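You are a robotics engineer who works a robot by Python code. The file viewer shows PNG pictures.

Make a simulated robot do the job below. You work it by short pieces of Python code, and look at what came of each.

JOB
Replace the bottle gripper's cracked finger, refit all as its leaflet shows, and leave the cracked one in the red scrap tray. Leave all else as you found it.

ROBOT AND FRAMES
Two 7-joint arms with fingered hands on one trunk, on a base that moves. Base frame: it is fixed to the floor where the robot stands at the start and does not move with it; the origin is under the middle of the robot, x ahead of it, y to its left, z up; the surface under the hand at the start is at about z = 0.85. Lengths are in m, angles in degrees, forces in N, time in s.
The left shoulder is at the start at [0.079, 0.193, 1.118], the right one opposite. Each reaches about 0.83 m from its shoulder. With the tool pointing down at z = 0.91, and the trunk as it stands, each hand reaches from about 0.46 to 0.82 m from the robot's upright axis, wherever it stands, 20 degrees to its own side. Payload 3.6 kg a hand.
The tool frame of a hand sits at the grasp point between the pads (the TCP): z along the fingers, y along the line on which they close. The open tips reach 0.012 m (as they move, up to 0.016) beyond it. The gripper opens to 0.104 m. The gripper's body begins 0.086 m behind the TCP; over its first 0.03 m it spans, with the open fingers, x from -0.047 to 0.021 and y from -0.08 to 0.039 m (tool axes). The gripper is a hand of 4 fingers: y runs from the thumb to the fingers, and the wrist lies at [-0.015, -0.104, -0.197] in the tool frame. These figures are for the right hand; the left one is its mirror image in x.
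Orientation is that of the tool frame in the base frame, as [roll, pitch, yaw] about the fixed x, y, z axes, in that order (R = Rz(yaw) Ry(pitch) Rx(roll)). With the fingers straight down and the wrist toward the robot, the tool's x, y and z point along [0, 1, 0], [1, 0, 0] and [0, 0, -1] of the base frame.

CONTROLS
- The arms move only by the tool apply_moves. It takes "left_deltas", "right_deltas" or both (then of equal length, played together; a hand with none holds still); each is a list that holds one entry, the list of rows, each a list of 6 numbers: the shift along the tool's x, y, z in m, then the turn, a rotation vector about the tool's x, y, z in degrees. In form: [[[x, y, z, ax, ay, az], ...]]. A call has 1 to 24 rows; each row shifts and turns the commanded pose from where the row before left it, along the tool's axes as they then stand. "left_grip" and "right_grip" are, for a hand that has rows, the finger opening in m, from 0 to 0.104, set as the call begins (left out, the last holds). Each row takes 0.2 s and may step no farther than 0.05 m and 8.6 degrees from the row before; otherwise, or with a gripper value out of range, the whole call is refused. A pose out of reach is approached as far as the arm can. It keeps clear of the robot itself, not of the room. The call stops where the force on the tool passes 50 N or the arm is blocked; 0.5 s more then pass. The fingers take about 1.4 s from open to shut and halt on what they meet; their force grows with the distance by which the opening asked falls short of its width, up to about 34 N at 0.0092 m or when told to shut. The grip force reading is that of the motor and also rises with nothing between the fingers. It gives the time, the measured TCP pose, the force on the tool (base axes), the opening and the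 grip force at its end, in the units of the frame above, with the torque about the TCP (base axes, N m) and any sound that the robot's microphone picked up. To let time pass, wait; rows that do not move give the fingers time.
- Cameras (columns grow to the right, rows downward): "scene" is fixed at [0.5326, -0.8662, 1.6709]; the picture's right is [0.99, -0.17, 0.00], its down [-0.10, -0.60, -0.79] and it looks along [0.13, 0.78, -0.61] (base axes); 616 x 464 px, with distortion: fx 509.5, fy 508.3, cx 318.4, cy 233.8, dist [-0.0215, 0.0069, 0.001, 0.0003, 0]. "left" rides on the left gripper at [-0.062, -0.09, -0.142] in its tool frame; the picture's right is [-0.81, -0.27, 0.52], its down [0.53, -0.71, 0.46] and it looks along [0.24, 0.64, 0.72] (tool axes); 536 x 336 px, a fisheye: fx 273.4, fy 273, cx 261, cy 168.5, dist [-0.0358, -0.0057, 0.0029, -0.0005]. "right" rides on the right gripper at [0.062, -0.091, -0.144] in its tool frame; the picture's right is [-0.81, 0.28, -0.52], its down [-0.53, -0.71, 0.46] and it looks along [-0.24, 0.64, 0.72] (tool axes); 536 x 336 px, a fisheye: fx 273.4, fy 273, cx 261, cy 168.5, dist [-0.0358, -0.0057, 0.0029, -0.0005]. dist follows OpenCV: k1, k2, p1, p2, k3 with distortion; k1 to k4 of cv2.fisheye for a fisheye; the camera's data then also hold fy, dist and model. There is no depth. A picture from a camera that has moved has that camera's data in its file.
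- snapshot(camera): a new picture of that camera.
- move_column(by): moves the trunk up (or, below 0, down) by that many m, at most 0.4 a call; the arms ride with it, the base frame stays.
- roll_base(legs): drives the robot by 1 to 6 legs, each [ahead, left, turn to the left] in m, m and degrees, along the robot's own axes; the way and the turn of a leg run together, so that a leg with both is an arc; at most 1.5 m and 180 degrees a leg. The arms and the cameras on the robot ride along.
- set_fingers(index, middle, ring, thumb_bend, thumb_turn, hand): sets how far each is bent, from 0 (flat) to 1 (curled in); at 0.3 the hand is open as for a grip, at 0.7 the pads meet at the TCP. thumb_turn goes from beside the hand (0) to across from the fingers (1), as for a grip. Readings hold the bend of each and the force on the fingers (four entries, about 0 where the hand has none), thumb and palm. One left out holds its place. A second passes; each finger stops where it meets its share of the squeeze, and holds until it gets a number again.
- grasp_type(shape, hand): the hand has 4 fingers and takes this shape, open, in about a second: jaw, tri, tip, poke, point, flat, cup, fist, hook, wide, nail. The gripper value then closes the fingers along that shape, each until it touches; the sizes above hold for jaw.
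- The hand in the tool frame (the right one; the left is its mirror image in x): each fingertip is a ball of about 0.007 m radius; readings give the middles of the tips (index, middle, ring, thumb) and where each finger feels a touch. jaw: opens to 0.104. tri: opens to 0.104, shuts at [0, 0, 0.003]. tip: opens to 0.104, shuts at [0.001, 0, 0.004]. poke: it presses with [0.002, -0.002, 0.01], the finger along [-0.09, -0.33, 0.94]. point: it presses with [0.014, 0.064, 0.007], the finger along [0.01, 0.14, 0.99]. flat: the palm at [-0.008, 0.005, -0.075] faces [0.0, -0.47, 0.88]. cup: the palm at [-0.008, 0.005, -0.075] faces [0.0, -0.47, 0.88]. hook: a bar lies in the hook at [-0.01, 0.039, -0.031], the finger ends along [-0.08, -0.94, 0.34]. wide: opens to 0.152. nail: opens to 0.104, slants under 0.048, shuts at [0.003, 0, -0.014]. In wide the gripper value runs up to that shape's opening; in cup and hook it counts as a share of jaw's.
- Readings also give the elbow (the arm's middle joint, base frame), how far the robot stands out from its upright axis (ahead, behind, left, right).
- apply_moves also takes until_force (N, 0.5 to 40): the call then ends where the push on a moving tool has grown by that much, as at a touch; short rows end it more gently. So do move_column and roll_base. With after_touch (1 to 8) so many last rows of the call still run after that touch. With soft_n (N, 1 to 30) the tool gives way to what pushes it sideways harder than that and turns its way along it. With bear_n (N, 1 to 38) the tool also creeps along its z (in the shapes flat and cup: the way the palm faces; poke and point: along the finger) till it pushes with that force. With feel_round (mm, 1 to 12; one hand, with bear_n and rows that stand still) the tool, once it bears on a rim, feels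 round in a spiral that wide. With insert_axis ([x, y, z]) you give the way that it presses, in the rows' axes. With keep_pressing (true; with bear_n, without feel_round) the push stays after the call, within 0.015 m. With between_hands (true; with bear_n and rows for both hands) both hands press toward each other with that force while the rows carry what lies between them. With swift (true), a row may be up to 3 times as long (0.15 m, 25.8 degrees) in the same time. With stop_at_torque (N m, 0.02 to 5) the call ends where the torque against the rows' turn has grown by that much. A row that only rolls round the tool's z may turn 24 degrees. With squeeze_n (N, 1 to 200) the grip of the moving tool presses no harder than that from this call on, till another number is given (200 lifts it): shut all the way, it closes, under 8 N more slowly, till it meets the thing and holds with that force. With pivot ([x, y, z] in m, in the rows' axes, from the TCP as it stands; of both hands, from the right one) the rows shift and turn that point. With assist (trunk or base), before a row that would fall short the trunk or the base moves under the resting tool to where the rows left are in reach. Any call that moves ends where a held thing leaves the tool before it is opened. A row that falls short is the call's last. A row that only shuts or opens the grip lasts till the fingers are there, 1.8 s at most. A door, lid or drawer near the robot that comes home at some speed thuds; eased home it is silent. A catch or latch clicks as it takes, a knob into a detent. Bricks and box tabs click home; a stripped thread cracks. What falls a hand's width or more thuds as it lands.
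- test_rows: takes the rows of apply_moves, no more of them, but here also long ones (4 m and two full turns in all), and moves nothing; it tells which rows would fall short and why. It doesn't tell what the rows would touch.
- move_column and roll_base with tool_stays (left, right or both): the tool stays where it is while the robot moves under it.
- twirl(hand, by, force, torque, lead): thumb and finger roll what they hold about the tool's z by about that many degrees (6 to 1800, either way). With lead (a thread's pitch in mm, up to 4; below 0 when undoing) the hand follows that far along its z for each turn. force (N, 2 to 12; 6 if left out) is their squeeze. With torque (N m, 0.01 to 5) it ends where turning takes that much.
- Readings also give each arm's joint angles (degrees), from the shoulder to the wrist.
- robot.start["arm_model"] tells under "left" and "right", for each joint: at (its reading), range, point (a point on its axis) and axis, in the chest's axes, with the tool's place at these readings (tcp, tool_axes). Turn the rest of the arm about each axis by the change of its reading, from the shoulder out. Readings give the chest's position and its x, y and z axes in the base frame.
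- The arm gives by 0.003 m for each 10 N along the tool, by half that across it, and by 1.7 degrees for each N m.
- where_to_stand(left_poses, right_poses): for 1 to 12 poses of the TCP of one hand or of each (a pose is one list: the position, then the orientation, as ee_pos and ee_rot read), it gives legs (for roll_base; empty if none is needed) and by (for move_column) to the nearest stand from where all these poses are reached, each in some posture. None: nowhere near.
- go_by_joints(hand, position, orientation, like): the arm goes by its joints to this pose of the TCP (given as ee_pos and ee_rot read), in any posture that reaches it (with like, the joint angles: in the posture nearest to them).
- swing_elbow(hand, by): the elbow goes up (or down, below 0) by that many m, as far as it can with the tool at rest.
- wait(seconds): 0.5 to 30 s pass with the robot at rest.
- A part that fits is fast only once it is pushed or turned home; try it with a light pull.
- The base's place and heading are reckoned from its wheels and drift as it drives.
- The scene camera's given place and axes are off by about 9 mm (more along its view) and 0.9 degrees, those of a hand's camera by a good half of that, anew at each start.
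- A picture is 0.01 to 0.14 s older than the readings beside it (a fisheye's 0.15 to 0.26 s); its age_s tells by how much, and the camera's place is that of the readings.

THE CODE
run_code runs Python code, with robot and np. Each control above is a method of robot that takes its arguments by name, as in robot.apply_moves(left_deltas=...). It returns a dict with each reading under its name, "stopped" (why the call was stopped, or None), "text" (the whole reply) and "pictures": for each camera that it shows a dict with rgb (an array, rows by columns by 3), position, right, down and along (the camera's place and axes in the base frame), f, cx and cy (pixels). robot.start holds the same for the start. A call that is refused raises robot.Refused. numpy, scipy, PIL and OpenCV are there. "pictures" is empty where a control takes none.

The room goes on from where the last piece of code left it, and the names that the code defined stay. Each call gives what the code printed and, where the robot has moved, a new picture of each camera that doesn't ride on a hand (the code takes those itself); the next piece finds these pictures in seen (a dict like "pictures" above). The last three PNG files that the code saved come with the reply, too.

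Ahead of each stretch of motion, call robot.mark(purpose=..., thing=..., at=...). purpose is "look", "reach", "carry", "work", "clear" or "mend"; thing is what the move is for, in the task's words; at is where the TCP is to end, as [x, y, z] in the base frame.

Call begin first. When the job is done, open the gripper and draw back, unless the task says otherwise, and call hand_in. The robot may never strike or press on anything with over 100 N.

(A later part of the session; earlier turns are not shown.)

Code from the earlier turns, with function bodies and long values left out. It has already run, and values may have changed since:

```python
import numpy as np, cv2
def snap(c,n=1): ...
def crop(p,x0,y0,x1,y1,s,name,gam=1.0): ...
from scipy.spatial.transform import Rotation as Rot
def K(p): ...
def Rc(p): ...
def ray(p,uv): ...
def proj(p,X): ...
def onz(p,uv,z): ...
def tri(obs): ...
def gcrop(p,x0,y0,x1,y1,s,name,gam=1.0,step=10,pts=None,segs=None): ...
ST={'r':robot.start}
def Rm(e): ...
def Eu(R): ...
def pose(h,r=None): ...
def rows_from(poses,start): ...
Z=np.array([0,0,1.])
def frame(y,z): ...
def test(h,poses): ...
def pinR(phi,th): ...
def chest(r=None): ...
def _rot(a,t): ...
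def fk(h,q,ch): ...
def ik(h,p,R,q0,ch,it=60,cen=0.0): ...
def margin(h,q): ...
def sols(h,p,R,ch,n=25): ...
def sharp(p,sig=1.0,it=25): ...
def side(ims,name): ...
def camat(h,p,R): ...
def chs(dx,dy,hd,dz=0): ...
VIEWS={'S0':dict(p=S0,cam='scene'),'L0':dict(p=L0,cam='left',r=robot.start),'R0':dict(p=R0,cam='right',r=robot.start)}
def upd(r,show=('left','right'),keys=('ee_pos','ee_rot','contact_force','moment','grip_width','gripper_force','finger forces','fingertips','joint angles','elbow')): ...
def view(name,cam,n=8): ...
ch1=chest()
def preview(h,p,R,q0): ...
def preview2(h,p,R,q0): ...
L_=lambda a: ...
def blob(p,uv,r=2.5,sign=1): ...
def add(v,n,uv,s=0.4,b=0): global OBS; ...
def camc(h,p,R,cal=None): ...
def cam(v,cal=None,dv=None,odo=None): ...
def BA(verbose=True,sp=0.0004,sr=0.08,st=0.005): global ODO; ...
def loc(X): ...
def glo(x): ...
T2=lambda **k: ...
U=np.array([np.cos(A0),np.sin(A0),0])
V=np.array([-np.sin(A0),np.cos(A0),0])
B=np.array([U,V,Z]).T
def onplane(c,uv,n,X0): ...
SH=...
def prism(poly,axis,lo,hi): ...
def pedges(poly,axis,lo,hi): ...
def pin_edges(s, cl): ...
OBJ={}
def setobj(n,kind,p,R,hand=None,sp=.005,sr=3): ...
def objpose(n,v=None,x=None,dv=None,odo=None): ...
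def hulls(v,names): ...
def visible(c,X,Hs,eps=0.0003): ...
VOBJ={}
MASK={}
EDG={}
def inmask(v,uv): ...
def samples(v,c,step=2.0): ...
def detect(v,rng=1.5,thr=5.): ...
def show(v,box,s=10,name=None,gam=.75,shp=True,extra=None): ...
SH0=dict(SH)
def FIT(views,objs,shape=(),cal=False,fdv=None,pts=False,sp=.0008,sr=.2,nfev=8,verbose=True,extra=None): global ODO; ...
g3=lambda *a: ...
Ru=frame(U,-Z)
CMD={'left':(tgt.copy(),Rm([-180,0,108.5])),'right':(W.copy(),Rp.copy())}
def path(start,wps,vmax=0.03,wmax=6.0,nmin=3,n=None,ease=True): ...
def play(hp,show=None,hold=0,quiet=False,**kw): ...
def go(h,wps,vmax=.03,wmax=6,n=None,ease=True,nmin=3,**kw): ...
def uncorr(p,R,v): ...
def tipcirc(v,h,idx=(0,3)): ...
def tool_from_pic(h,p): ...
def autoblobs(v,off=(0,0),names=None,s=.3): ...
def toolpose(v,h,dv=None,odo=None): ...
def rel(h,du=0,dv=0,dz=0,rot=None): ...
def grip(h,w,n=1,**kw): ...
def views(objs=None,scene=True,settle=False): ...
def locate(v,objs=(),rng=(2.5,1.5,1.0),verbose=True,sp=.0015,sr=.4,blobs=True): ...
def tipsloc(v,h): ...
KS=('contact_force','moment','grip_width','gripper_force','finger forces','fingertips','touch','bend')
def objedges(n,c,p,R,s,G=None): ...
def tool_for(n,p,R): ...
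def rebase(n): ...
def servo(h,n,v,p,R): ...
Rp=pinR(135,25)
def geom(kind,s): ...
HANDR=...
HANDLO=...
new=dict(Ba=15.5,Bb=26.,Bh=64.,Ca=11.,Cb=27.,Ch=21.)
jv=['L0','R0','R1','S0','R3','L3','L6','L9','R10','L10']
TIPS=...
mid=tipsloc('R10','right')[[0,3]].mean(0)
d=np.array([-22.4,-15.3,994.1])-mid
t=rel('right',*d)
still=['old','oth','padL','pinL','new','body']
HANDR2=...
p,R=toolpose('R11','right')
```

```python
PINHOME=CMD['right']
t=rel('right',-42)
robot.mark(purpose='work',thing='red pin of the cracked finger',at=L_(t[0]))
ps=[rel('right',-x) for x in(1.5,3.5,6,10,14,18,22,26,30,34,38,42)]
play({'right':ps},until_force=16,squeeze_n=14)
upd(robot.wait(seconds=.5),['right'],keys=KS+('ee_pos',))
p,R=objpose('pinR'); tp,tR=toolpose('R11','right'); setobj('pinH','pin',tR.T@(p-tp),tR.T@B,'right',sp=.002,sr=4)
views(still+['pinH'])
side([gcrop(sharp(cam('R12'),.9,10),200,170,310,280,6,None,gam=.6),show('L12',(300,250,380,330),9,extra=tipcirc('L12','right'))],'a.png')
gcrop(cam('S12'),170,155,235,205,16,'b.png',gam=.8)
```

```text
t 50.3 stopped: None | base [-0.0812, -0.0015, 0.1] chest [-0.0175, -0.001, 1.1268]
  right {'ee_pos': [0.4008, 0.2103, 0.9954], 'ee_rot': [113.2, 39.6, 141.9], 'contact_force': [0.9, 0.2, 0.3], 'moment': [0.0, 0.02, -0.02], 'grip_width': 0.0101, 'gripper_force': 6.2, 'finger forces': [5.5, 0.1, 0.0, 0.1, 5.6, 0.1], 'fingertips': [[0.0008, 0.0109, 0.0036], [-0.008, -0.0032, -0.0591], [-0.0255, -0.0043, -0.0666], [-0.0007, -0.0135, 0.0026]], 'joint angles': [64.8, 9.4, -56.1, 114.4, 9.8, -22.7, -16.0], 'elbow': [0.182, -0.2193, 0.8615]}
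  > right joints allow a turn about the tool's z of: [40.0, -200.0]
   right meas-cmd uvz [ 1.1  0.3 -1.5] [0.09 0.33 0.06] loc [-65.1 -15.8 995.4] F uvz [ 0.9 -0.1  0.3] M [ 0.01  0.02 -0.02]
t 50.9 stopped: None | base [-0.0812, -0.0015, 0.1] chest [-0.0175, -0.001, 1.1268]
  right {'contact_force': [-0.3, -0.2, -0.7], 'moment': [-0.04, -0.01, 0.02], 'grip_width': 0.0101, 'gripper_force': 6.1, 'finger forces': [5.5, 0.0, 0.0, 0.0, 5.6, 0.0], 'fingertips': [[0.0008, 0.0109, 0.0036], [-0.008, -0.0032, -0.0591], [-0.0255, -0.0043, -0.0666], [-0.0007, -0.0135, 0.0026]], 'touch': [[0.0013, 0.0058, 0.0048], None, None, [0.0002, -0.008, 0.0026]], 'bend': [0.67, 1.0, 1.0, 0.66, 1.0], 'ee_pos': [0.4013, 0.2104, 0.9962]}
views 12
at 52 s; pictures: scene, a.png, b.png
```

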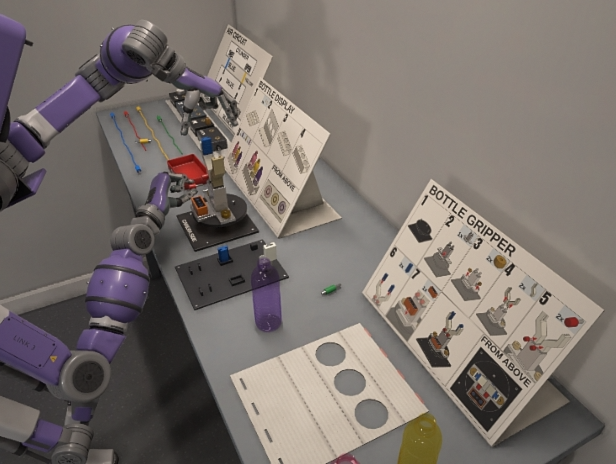

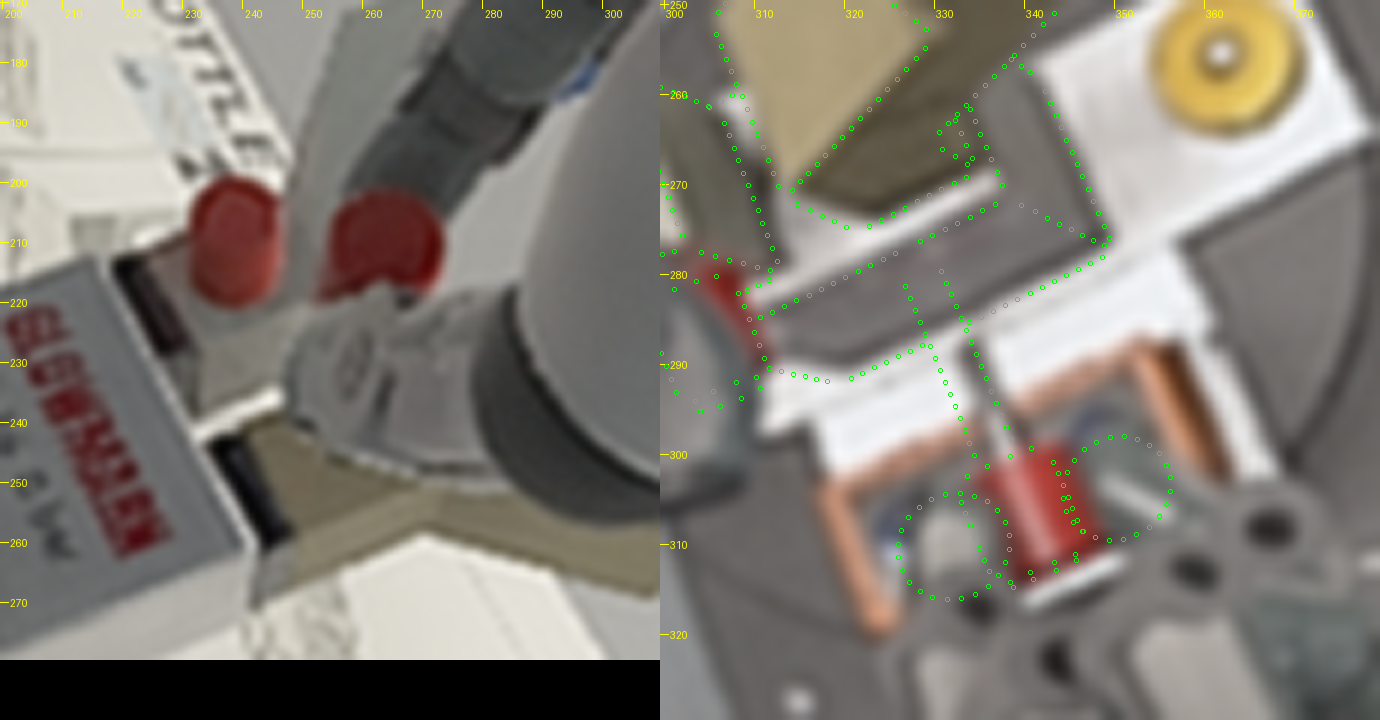

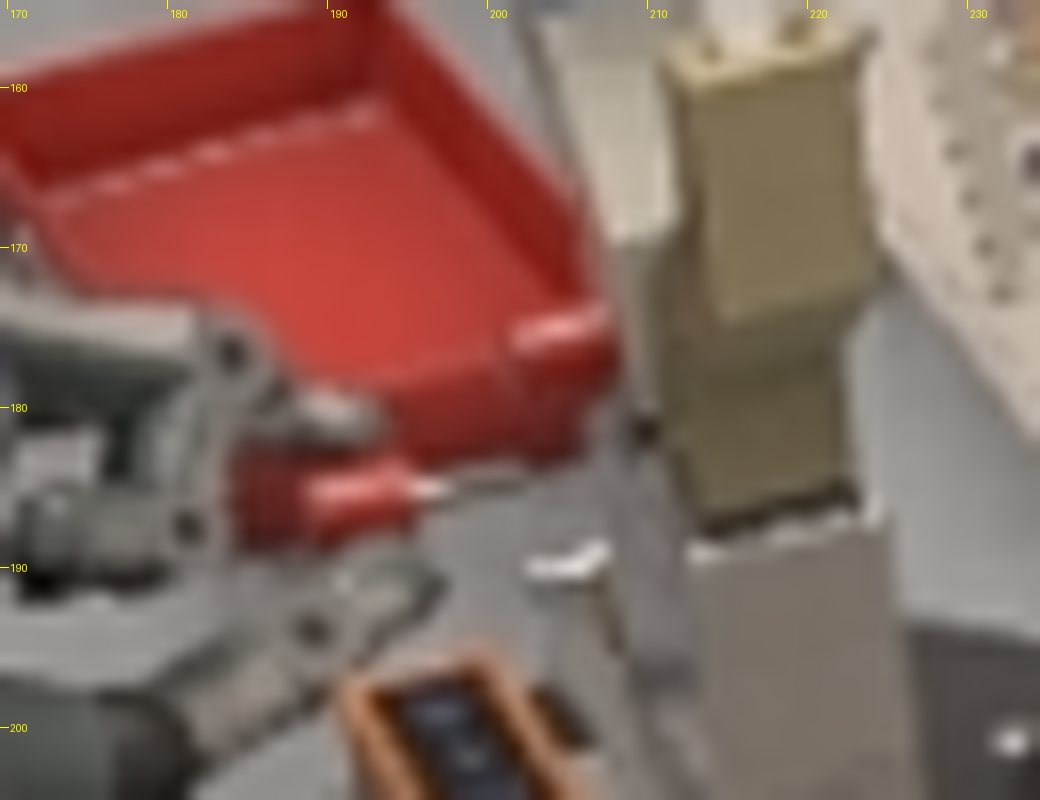

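```python
MASK['R12']=[HANDR2,[(215,210),(223,210),(234,230),(228,233)],[(230,238),(238,238),(250,262),(243,264)]]
MASK['L12']=[HANDLO,[(324,303),(335,303),(339,316),(348,312),(345,297),(357,297),(400,300),(420,336),(320,336)]]
VOBJ['R12']=[n for n in still if n!='new']; VOBJ['L12']=list(still)
locate('L12'); locate('R12',blobs=False)
VOBJ['R12']+=['pinH']; VOBJ['L12']+=['pinH']; VOBJ['S12']=['pinH']
print(tipsloc('R12','right')[[0,3]])
def diffimg(v,w,box,s,gain=5,name=None):
    q=dict(cam(v)); q['f32']=np.clip(128+gain*(VIEWS[v]['p']['f32']-VIEWS[w]['p']['f32']),0,255); return gcrop(q,*box,s,name)
def enh(v,box,s,lo,hi,pts=None,name=None):
    q=dict(cam(v)); q['f32']=np.clip((q['f32']-lo)/(hi-lo)*255,0,255); return gcrop(q,*box,s,name,pts=pts)
side([enh('L12',(315,262,355,320),14,50,150),diffimg('L12','L10',(315,262,355,320),14)],'a.png')
side([enh('S12',(184,175,216,193),22,70,170),diffimg('S12','S9',(184,175,216,193),22,3)],'b.png')
for Wc in([0.37,-0.10,1.06],[0.37,-0.10,1.02],[0.36,-0.07,1.0]):
    print(Wc,proj(camc('right',np.array(Wc),Rp),[g3(0,-15,994),g3(0,-45,1075),g3(36,-226,868),g3(-45,-159,890)]).round(0).tolist())
```

```text
rms 0.67 284
 dv L12 [-0.8  0.9  0.2] [-0.07  0.14 -0.05]
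rms 0.86 257
 dv R12 [ 2.  -0.4  0.9] [-0.55  0.51  0.81]
[[ -59.7   -6.8 1003.1]
 [ -59.9  -25.5  987.2]]
[0.37, -0.1, 1.06] [[139.0, 150.0], [186.0, 148.0], [105.0, 290.0], [86.0, 224.0]]
[0.37, -0.1, 1.02] [[160.0, 144.0], [207.0, 142.0], [128.0, 283.0], [112.0, 215.0]]
[0.36, -0.07, 1.0] [[175.0, 152.0], [224.0, 151.0], [147.0, 298.0], [130.0, 230.0]]
at 52 s; pictures: a.png, b.png
```

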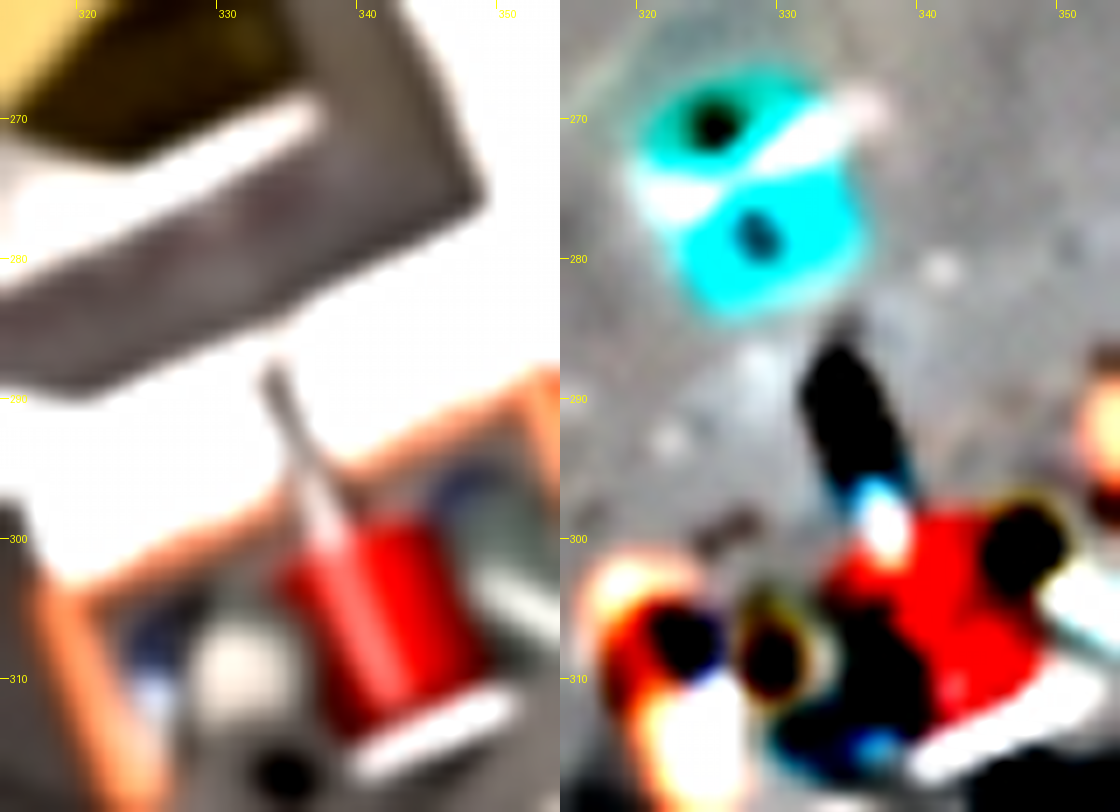

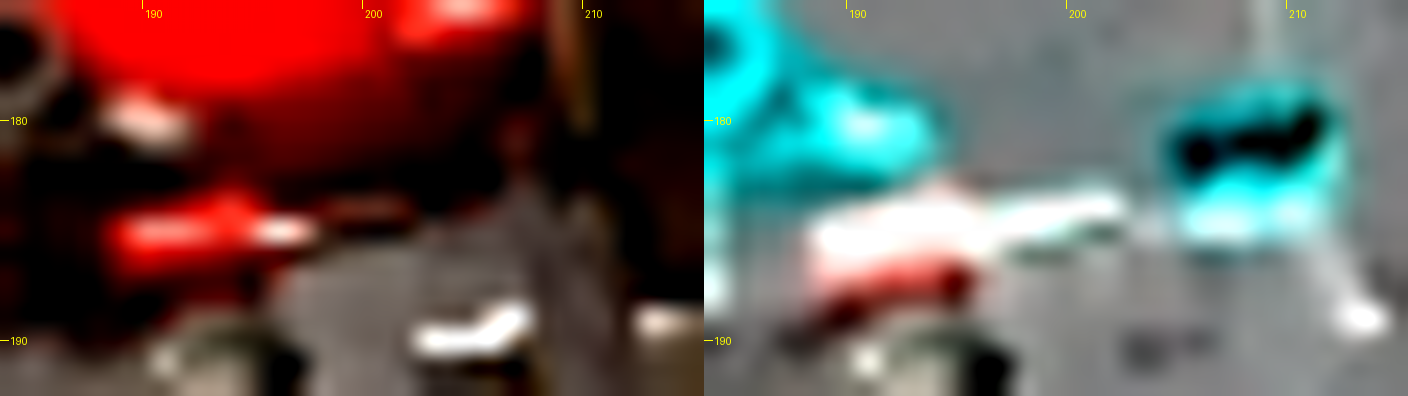

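```python
SH.update(sr=2.0,sl=20.); SH0.update(sr=2.0,sl=20.)
MASK['R12'][0]=[(536,110),(440,130),(345,90),(320,105),(275,160),(262,185),(276,195),(282,215),(256,217),(243,226),(243,243),(270,250),(300,260),(350,240),(420,290),(440,336),(536,336)]
MASK['S12']=[[(170,170),(194,178),(194,182.3),(187,183),(187,200),(170,200)],[(188,189),(198,188),(198,200),(188,200)]]
OBJ['pinH']['sr']=8; OBJ['pinH']['sp']=.003
for g in(2.5,1.5,1.0):
    for v in('L12','R12','S12'): detect(v,g)
    FIT(['S12','L12','R12'],['pinH'],verbose=g==1.0,sp=.0012,sr=.3)
p,R=objpose('pinH','R12'); print('tip',loc(p+R[:,0]*.019)*1e3,'head',loc(p-R[:,0]*.008)*1e3, 'in hand',objpose('pinH')[0]*1e3,objpose('pinH')[1][:,0])
print(T2(L12=(333.3,285.7),S12=(202.7,184.3))[0],loc(T2(L12=(333.3,285.7),S12=(202.7,184.3))[0])*1e3,T2(L12=(333.3,285.7),S12=(202.7,184.3))[1])
side([show('R12',(230,185,290,245),8,gam=.6),show('L12',(320,275,355,320),12),show('S12',(184,175,216,195),18)],'a.png')
```

```text
rms 0.82 584
 dv L12 [-0.7  0.9  0.2] [-0.07  0.14 -0.05]
 dv R12 [3.1 0.  1.6] [-0.5   0.59  0.76]
  pinH [-54.3 -16.  994.9] [-0.6 -2.9  2.7] sd [0.4 0.3 0.4] [3.8 1.4 7.4]
tip [-35.3387 -15.0649 995.8664] head [-62.2738 -16.3503 994.5066] in hand [-1.4294 -2.1221  7.2639] [-0.4442  0.0691  0.8933]
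[0.4295 0.2203 0.992 ] [-34.6888 -15.2216 992.0482] [[0.2, 0.5], [0.3, -0.1]]
at 52 s; pictures: a.png
```

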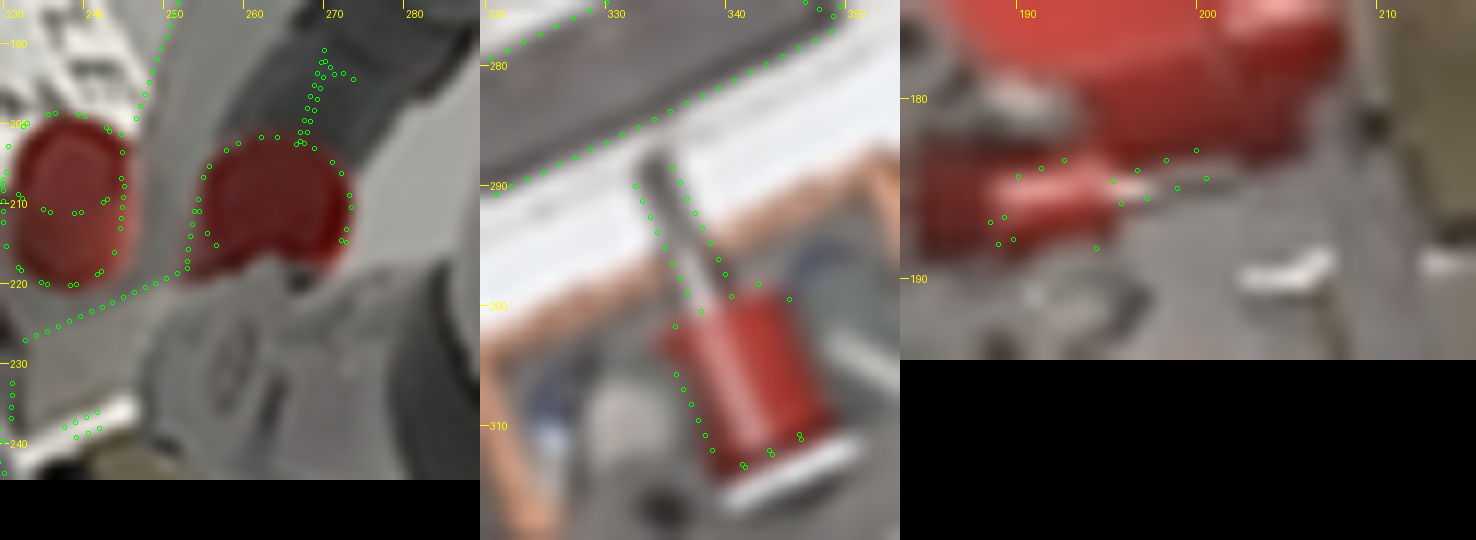

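```python
PINOUT=CMD['right']
W=np.array([0.37,-0.10,1.03])
def fgrasp(n,b=-13.,c=28.,tilt=-5.):
    p,R=objpose(n); Rg=R@Rot.from_euler('x',tilt,degrees=True).as_matrix()@(B.T@Ru)
    return p+R@np.array([0,b,c])*1e-3-Rg@np.array([0,-.0005,.0035]),Rg
gp,gR=fgrasp('old'); gp=gp-V*.001
print(loc(gp)*1e3,Eu(gR))
pr=path(CMD['right'],[(PINOUT[0]+B@[-.04,-.04,.004],Rp),(W,Rp)],vmax=.028)
pl=[CMD['left']]*8+path(CMD['left'],[(gp+.06*Z,gR),(gp,gR)],vmax=.016)
print(len(pr),len(pl))
print(robot.test_rows(right_deltas=[rows_from(pr,CMD['right'])])['text'],robot.test_rows(left_deltas=[rows_from(pl,CMD['left'])])['text'])
robot.mark(purpose='reach',thing='cracked finger',at=L_(gp))
play({'right':pr,'left':pl},left_grip=0.046,hold=2)
print(ST['r']['right_touch'])
views(still+['padK'])
side([show('L13',(220,150,340,290),6,extra=tipcirc('L13','left',(0,1,3))),show('R13',(150,110,250,180),9,extra=tipcirc('R13','left',(0,1,3)))],'a.png')
```

```text
[   1.765   -29.711  1027.4421] [179.8836   3.3057 108.6543]
16 19
every row is in reach
right fingertips at the last pose, as now bent (base frame): [[0.37, -0.09, 1.036], [0.33, -0.139, 1.05], [0.335, -0.152, 1.063], [0.374, -0.107, 1.021]] every row is in reach
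left fingertips at the last pose, as now bent (base frame): [[0.524, 0.229, 1.024], [0.521, 0.244, 1.023], [0.452, 0.243, 1.08], [0.412, 0.199, 1.025]]
t 58.1 stopped: None | base [-0.0812, -0.0015, 0.1] chest [-0.0174, -0.001, 1.1266]
  right {'ee_pos': [0.3691, -0.0988, 1.0291], 'ee_rot': [113.2, 39.6, 142.0], 'contact_force': [0.0, 0.4, -0.6], 'moment': [-0.03, 0.0, -0.01], 'grip_width': 0.0106, 'gripper_force': 5.7, 'finger forces': [5.6, 0.0, 0.0, 0.1, 5.7, 0.0], 'fingertips': [[0.0008, 0.0109, 0.0036], [-0.008, -0.0032, -0.0591], [-0.0255, -0.0043, -0.0666], [-0.0018, -0.0135, 0.0028]], 'joint angles': [49.2, 77.7, -33.1, 134.9, 32.8, 16.4, -1.5], 'elbow': [0.049, -0.492, 1.0421]}
  left {'ee_pos': [0.4675, 0.2174, 1.0269], 'ee_rot': [179.8, 3.5, 108.3], 'contact_force': [-0.6, -0.9, -0.7], 'moment': [-0.02, -0.02, 0.01], 'grip_width': 0.0459, 'gripper_force': 0.0, 'finger forces': [0.0, 0.0, 0.0, 0.0, 0.0, 0.0], 'fingertips': [[-0.0084, 0.0299, 0.0042], [0.0085, 0.0297, 0.0028], [0.0247, -0.0066, -0.0549], [0.0001, -0.0311, 0.0034]], 'joint angles': [131.6, 56.6, -81.8, 114.3, 66.5, -90.1, 75.0], 'elbow': [0.1908, 0.4392, 1.1567]}
  > left joints allow a turn about the tool's z of: [180.0, -130.0]
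  > right joints allow a turn about the tool's z of: [40.0, -140.0]
   right meas-cmd uvz [-0.5  1.4 -0.9] [0.09 0.33 0.16] loc [-192.  -299.4 1029.1] F uvz [ 0.1  0.4 -0.6] M [-0.03  0.01 -0.01]
   left meas-cmd uvz [-1.3 -0.2 -0.5] [-0.19 -0.08 -0.35] loc [   0.5  -29.9 1026.9] F uvz [-0.9 -0.7 -0.7] M [-0.03 -0.01  0.01]
[[0.0003, 0.0056, 0.0041], None, None, [-0.0011, -0.0065, 0.0027]]
views 13
at 58 s; pictures: scene, a.png
```

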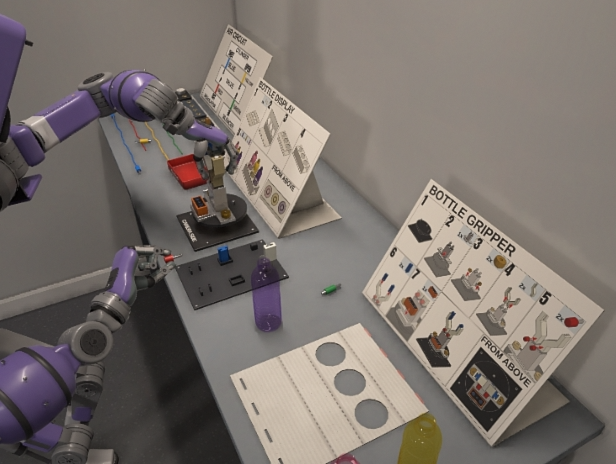

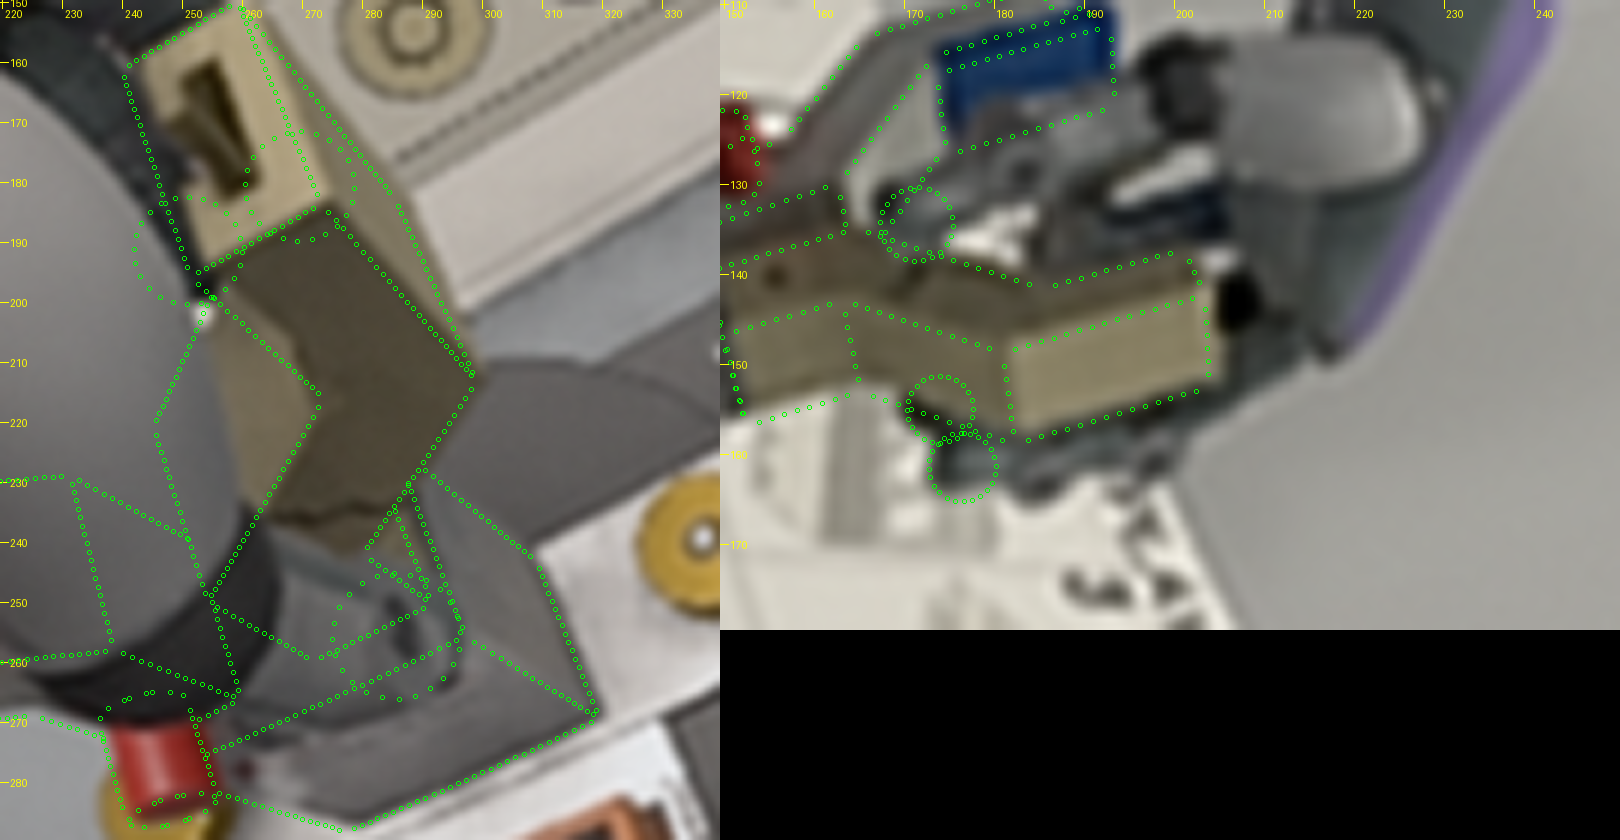

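```python
HANDL5=[(0,120),(90,140),(185,98),(215,105),(240,150),(238,165),(251,196),(257,215),(263,236),(290,243),(298,256),(294,268),(265,277),(238,272),(200,250),(150,290),(100,336),(0,336)]
MASK['L13']=[HANDL5]; MASK['R13']=[[(165,128),(174,124),(195,112),(245,105),(245,150),(205,165),(170,167),(168,155.5),(180,160),(206,154),(205,136),(185,139),(168,137)]]
VOBJ['L13']=['oth','pinL','body','new','padK','old']
locate('R13'); locate('L13',['old'])
def tips_in(v,h,n,idx=(0,1,3)):
    p,R=toolpose(v,h); op,oR=objpose(n,v); return ((np.array(VIEWS[v]['r'][h+'_fingertips'])[list(idx)]@R.T+p-op)@oR*1e3).round(1)
print(tips_in('L13','left','old'))
hq=blob(cam('R13'),(155.5,140.2),sign=-1); p,R=objpose('old'); hole=onplane(cam('R13'),[hq],R[:,0],p-R[:,0]*SH['d']*1e-3)[0]; print(hq,loc(hole)*1e3,(hole-p)@R*1e3)
side([show('L13',(220,140,340,290),6,extra=tipcirc('L13','left',(0,1,3))),show('R13',(135,110,235,180),9,extra=tipcirc('R13','left',(0,1,3)))],'a.png')
```

```text
rms 0.7 319
 dv R13 [-0.8 -0.7 -0.2] [-0.27 -0.05 -0.3 ]
rms 0.72 425
 dv L13 [-0.5  1.5 -0.4] [-0.13 -0.29 -0.05]
  old [  0.9 -15.  995.8] [ 1.6  0.1 -0.6] sd [0.4 0.4 0.7] [0.2 0.2 0.2]
[[ 29.2 -21.   27.9]
 [ 28.8  -4.   27.8]
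 [-31.9 -13.1  27.3]]
[155.832  140.2731] [-12.3541 -15.6824 994.9528] [-13.2423  -0.8329  -0.8417]
at 58 s; pictures: a.png
```

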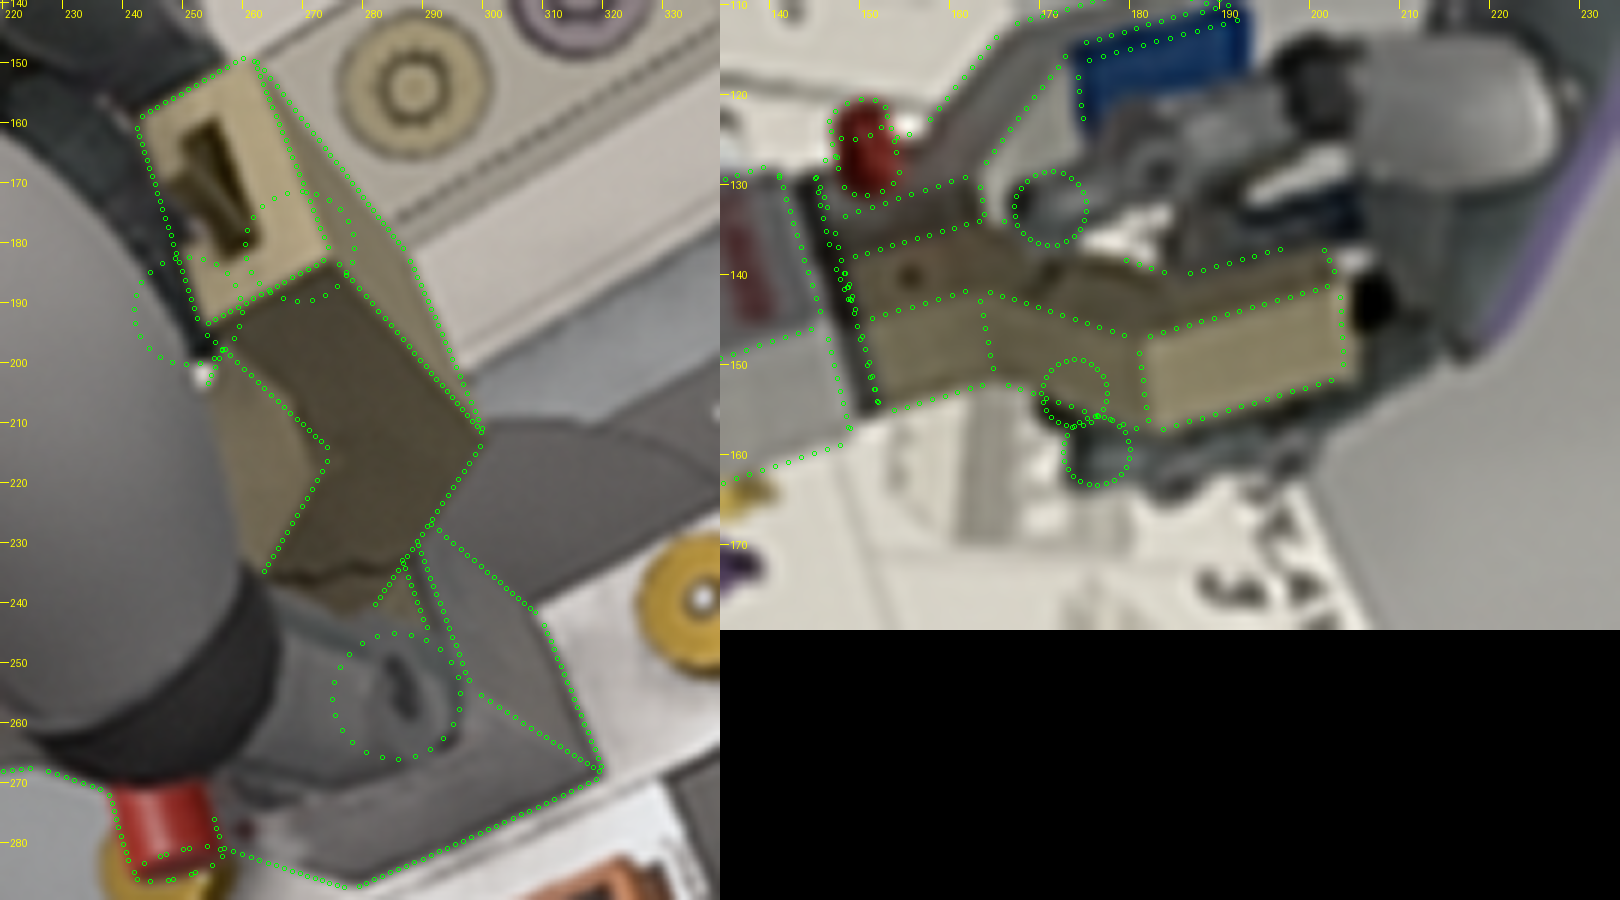

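```python
play({'left':[rel('left',.8,-.4,0)]+[rel('left',.8,-.4,0)]*4},left_grip=0.0,squeeze_n=14,quiet=True)
upd(robot.wait(seconds=.5),['left'],keys=KS+('ee_pos',))
SEAT=CMD['left']
views(['oth','pinL','padL','body','new','padK','old'])
t=rel('left',0,0,32)
robot.mark(purpose='work',thing='cracked finger',at=L_(t[0]))
go('left',[t],vmax=.005,until_force=12,ease=False,hold=2)
upd(ST['r'],['left'],keys=KS)
views(['oth','pinL','padL','body','new','padK'])
side([gcrop(sharp(cam('L14'),.9,10),220,140,340,290,5,None,gam=.75),gcrop(sharp(cam('L15'),.9,10),220,140,340,290,5,None,gam=.75)],'a.png')
gcrop(sharp(cam('R15'),.9,15),135,110,235,170,13,'b.png',gam=.7)
gcrop(cam('S15'),190,140,240,200,14,'c.png',gam=.7)
```

```text
t 60.8 stopped: None | base [-0.0812, -0.0015, 0.1] chest [-0.0174, -0.001, 1.1265]
  left {'contact_force': [-0.8, 0.2, 0.3], 'moment': [0.0, -0.02, -0.03], 'grip_width': 0.0218, 'gripper_force': 13.9, 'finger forces': [6.2, 6.7, 0.0, 0.0, 12.7, 0.0], 'fingertips': [[-0.0082, 0.0163, 0.0034], [0.0092, 0.0168, 0.0048], [0.0247, -0.0053, -0.0648], [0.0, -0.0206, 0.0032]], 'touch': [[-0.0082, 0.0102, 0.0046], [0.0089, 0.0103, 0.0034], None, [0.0, -0.0147, 0.0024]], 'bend': [0.63, 0.64, 1.0, 0.6, 1.0], 'ee_pos': [0.4688, 0.2178, 1.028]}
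views 14
t 63.3 stopped: None | base [-0.0812, -0.0015, 0.1] chest [-0.0174, -0.0009, 1.1265]
  left {'ee_pos': [0.4685, 0.2184, 1.0583], 'ee_rot': [179.8, 3.5, 108.3], 'contact_force': [-0.3, 0.1, -0.4], 'moment': [0.04, 0.01, 0.0], 'grip_width': 0.0218, 'gripper_force': 13.8, 'finger forces': [6.0, 6.8, 0.0, 0.0, 12.8, 0.1], 'fingertips': [[-0.0082, 0.0163, 0.0034], [0.0092, 0.0168, 0.0048], [0.0242, -0.0038, -0.065], [0.0, -0.0206, 0.0032]], 'joint angles': [134.4, 54.9, -79.4, 111.4, 69.4, -93.3, 72.7], 'elbow': [0.1978, 0.4309, 1.1638]}
  > left joints allow a turn about the tool's z of: [150.0, -120.0]
   left meas-cmd uvz [-0.8  0.8 -1.1] [-0.19 -0.08 -0.35] loc [   1.8  -29.3 1058.3] F uvz [-0.3  0.2 -0.4] M [ 0.04 -0.    0.  ]
t 63.3 stopped: None | base [-0.0812, -0.0015, 0.1] chest [-0.0174, -0.0009, 1.1265]
  left {'contact_force': [-0.3, 0.1, -0.4], 'moment': [0.04, 0.01, 0.0], 'grip_width': 0.0218, 'gripper_force': 13.8, 'finger forces': [6.0, 6.8, 0.0, 0.0, 12.8, 0.1], 'fingertips': [[-0.0082, 0.0163, 0.0034], [0.0092, 0.0168, 0.0048], [0.0242, -0.0038, -0.065], [0.0, -0.0206, 0.0032]], 'touch': [[-0.0087, 0.0109, 0.0044], [0.009, 0.0105, 0.0043], None, [0.0001, -0.0153, 0.0039]], 'bend': [0.63, 0.64, 1.0, 0.6, 1.0]}
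  > left joints allow a turn about the tool's z of: [150.0, -120.0]
views 15
at 63 s; pictures: scene, a.png, b.png, c.png
```

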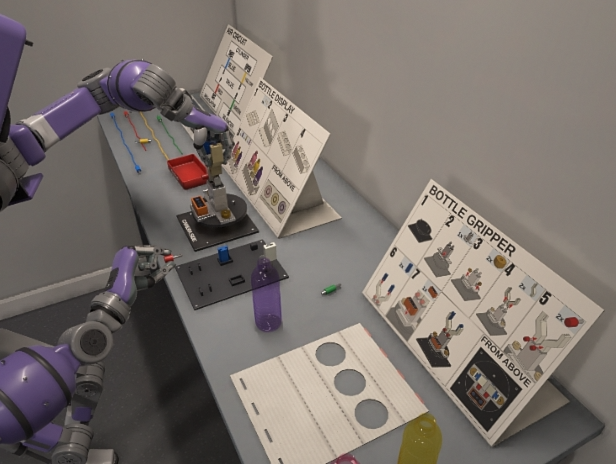

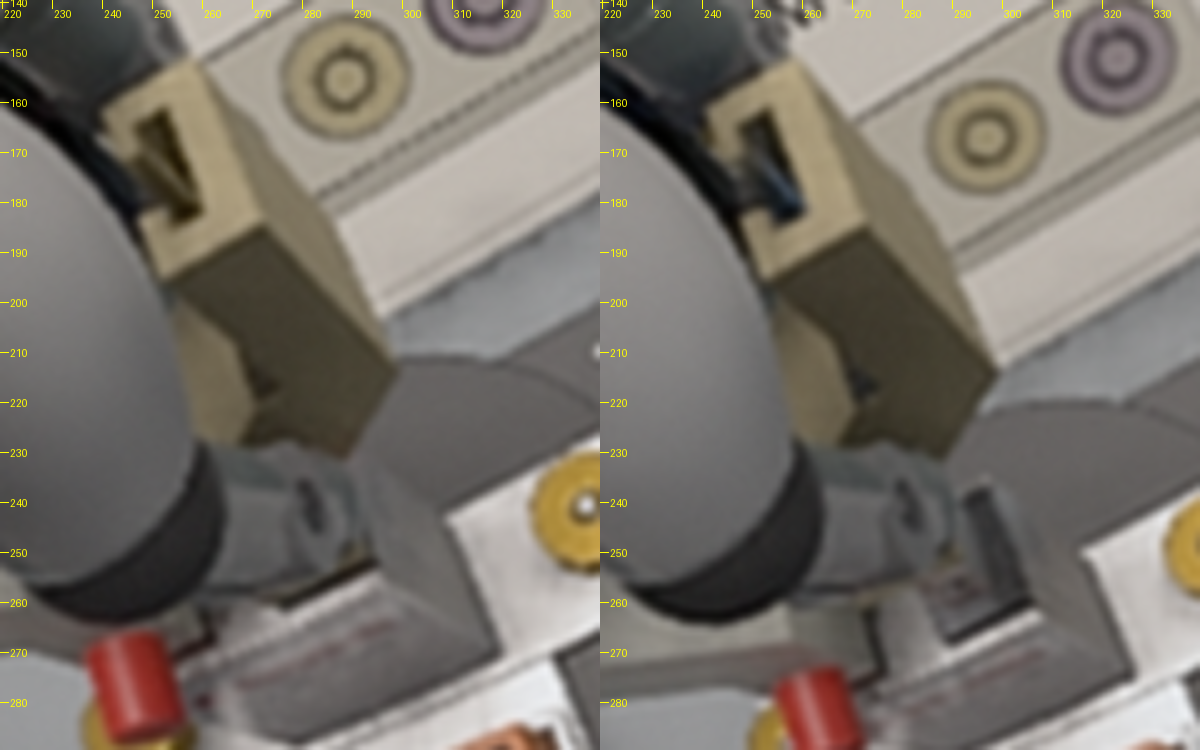

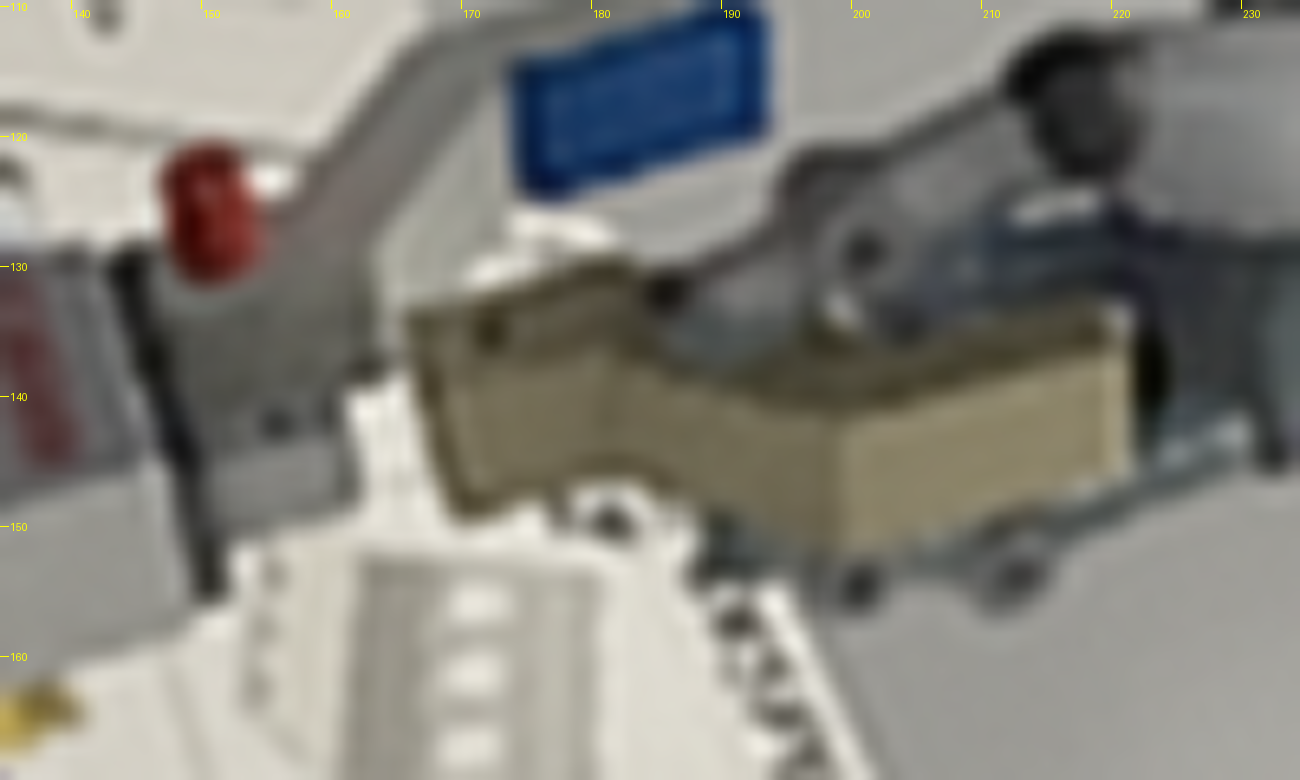

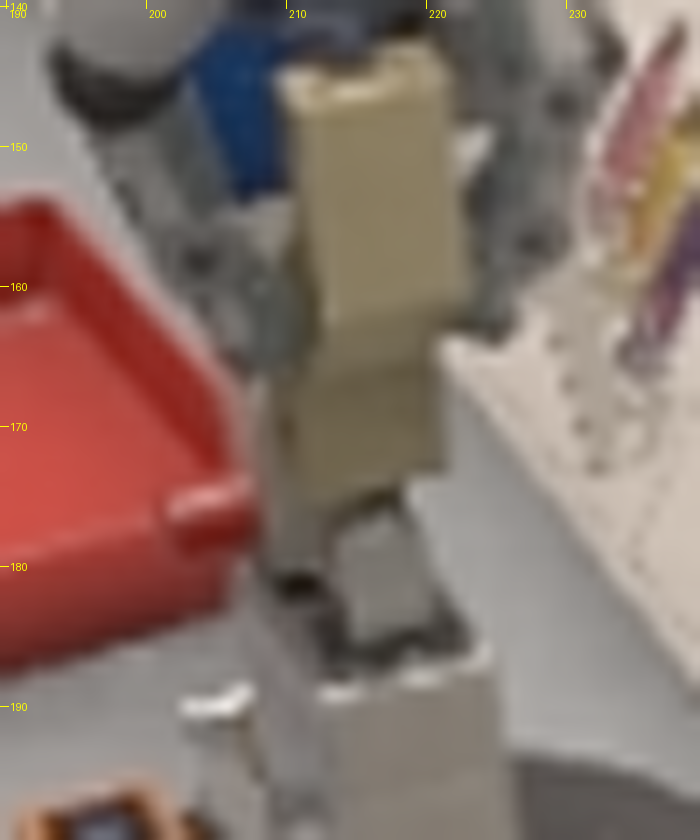

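```python
HANDL6=[(0,120),(90,140),(185,98),(215,105),(255,140),(238,158),(248,196),(257,226),(275,227),(292,234),(293,252),(270,262),(240,266),(200,250),(150,290),(100,336),(0,336)]
MASK['L14']=[HANDL6];MASK['L15']=[HANDL6]
MASK['R14']=[[(165,130),(174,124),(195,112),(245,105),(245,150),(205,165),(170,162),(168,154.5),(180,159),(206,154),(205,136),(185,139),(176,143),(168,142)]]
MASK['R15']=[[(183,128),(195,118),(245,105),(245,150),(205,160),(187,156),(187,149),(199,154),(223,146),(222,131),(200,138),(190,140),(183,135)]]
for v in('L14','L15','R14','R15'): VOBJ[v]=['oth','pinL','padL','body','new','padK']
VOBJ['R14']+=['old']; VOBJ['L14']+=['old']
locate('R14'); locate('L14',['old']); locate('R15'); VOBJ['L15']=['oth','pinL','body','new','padK']; locate('L15')
OLDSEAT=objpose('old')
p,R=objpose('old'); tp,tR=toolpose('L14','left'); setobj('oldH','finger',tR.T@(p-tp),tR.T@R,'left',sp=.002,sr=2)
for v in('L15','R15'): VOBJ[v]+=['oldH']
for g in(1.5,1.0):
    for v in('L15','R15'): detect(v,g)
    FIT(['R15','L15'],['oldH'],verbose=g==1.0,sp=.0015,sr=.4)
print('lug hole',loc(onplane(cam('R15'),[blob(cam('R15'),(156,142),sign=-1)],U,g3(-7,0,0)))*1e3,' lug corners',T2(R15=(160.6,142),S15=(213.3,177.2))[0]@np.eye(3))
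for nm,kw in dict(trayRF=dict(L1=(340,233),S0=(181.7,181.3),R10=(86,111)),trayRR=dict(L1=(311.5,210),S0=(207,175.5),R10=(102,146)),trayLR=dict(S0=(192.7,153.5),L2=(190.5,319)),trayLF=dict(S0=(167,160.3),R10=(86,49.5))).items():
    X,e=T2(**kw); print(nm,(loc(X)*1e3).round(1),e)
gcrop(cam('S15'),160,145,215,195,14,'a.png',gam=.7)
gcrop(sharp(cam('R10'),.9,10),55,40,115,160,8,'b.png',gam=.7)
```

```text
rms 0.76 311
 dv R14 [-1.1 -0.3 -0.2] [-0.33 -0.06 -0.38]
rms 0.79 428
 dv L14 [-0.   0.9 -1.4] [-0.2  -0.25 -0.09]
  old [  0.9 -14.8 993. ] [0.4 2.  0.5] sd [0.4 0.4 1. ] [0.2 0.2 0.2]
rms 0.77 255
 dv R15 [-0.9 -0.5 -0.1] [-0.23 -0.02 -0.38]
rms 0.74 341
 dv L15 [-0.3 -1.3  0.4] [ 0.1  -0.08  0.11]
rms 0.73 758
 dv R15 [-0.2 -0.7 -0.1] [-0.19  0.07 -0.31]
 dv L15 [-0.3 -1.2  0.4] [ 0.05 -0.09  0.08]
  oldH [   1.2  -15.7 1027.3] [ 1.4  0.8 -0.1] sd [0.2 0.2 0.4] [0.2 0.1 0.2]
lug hole [[ -7.     -11.1393 994.6188]]  lug corners [0.4572 0.2286 1.0036]
trayRF [-42.4 202.9 878.7] [[-1.1, -3.4], [1.4, 1.2], [-1.3, -8.9]]
trayRR [ 36.7 210.8 878.9] [[1.4, 0.0], [1.4, -0.9], [-1.0, -2.1]]
trayLR [ 29.2 343.4 887.3] [[-0.1, 0.0], [-0.0, -0.1]]
trayLF [-50.4 353.6 879.1] [[0.2, 0.1], [0.1, -0.3]]
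at 63 s; pictures: a.png, b.png
```

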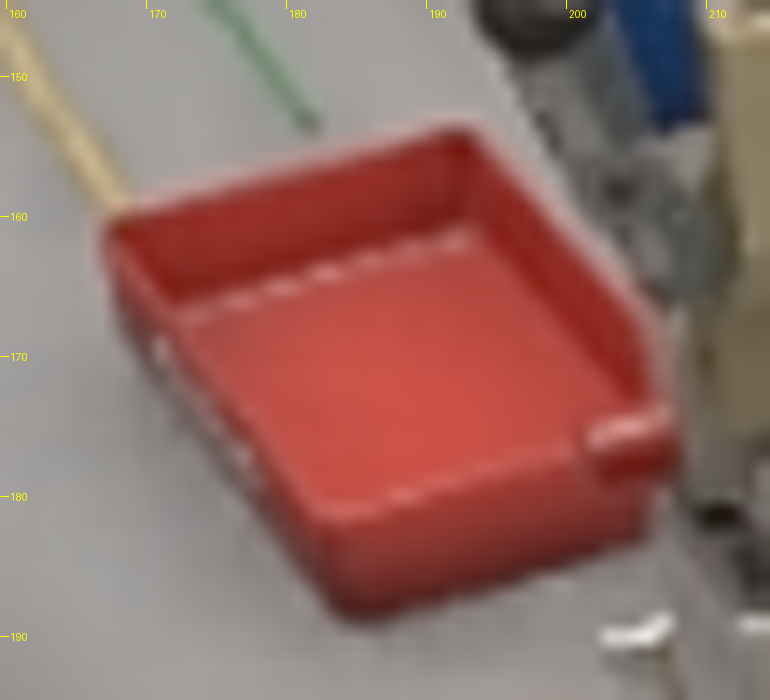

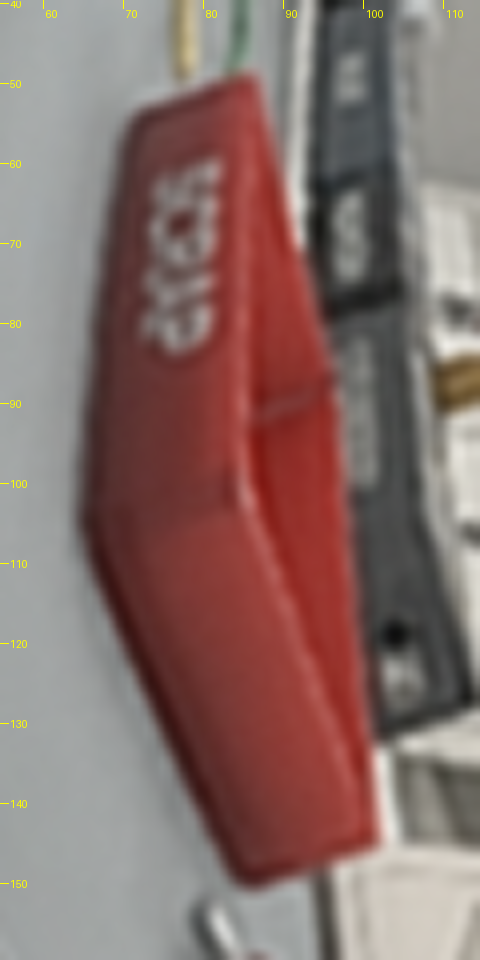

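```python
def trayplace(al,yaw,uv=(-9,325),zf=853):
    Rf=Rot.from_euler('z',yaw,degrees=True).as_matrix()@B@Rot.from_euler('x',al,degrees=True).as_matrix()
    return tool_for('oldH',g3(uv[0],uv[1],zf)-Rf@np.array([0,-9.3,-12])*1e-3,Rf)
for al,yaw in((52,0),(52,-15),(45,0)):
    tp,tR=trayplace(al,yaw); p0,R0_=CMD['left']
    Rmid=Rot.from_rotvec(.5*Rot.from_matrix(tR@R0_.T).as_rotvec()).as_matrix()@R0_
    wps=[(p0+B@[-.003,0,.06],R0_),(g3(-12,30,1155),R0_),(g3(-15,190,1090),Rmid),(tp+B@[0,-.005,.075],tR),(tp+.012*Z,tR)]
    ps=path(CMD['left'],wps,vmax=.034,wmax=6.5); rows=rows_from(ps,CMD['left'])
    print(al,yaw,loc(tp)*1e3,len(ps),np.linalg.norm(np.array(rows)[:,:3],axis=1).max(),np.linalg.norm(np.array(rows)[:,3:],axis=1).max()); print(robot.test_rows(left_deltas=[rows])['text'])
    q=np.array(ST['r']['left_joint angles'])
    for p_,R_ in ps: q,e,pts=ik('left',p_,R_,q,ch1)
    print(q.round(0),e,loc(pts[[3,5]])*1e3)
```

```text
52 0 [ -9.1395 287.6567 876.2754] 21 0.034292839492112925 5.874003046355483
every row is in reach
left fingertips at the last pose, as now bent (base frame): [[0.374, 0.517, 0.878], [0.371, 0.528, 0.891], [0.363, 0.485, 0.949], [0.338, 0.511, 0.884]]
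[ 119.   84. -104.  120.   24.  -89.   46.] 4.663162335890919e-05 [[-299.4311  367.1046 1106.4796]
 [-117.5455  154.623  1031.8434]]
52 -15 [-18.8    288.9653 876.2754] 21 0.03435773567399564 6.117428581840374
every row is in reach
left fingertips at the last pose, as now bent (base frame): [[0.365, 0.511, 0.878], [0.364, 0.523, 0.89], [0.345, 0.483, 0.949], [0.328, 0.515, 0.884]]
[ 118.   95. -105.  127.   19.  -74.   37.] 6.140707617971425e-05 [[-351.0287  390.0646 1108.6708]
 [-157.9465  188.5204 1031.8606]]
45 0 [ -9.1395 290.7716 880.6529] 21 0.034113955568043974 5.095505429130351
every row is in reach
left fingertips at the last pose, as now bent (base frame): [[0.374, 0.519, 0.883], [0.369, 0.532, 0.893], [0.359, 0.495, 0.956], [0.338, 0.514, 0.888]]
[ 120.   88. -101.  120.   30.  -84.   45.] 5.163690669120798e-05 [[-318.0563  376.7583 1109.5359]
 [-117.5447  176.226  1051.3676]]
at 63 s; pictures: scene
```

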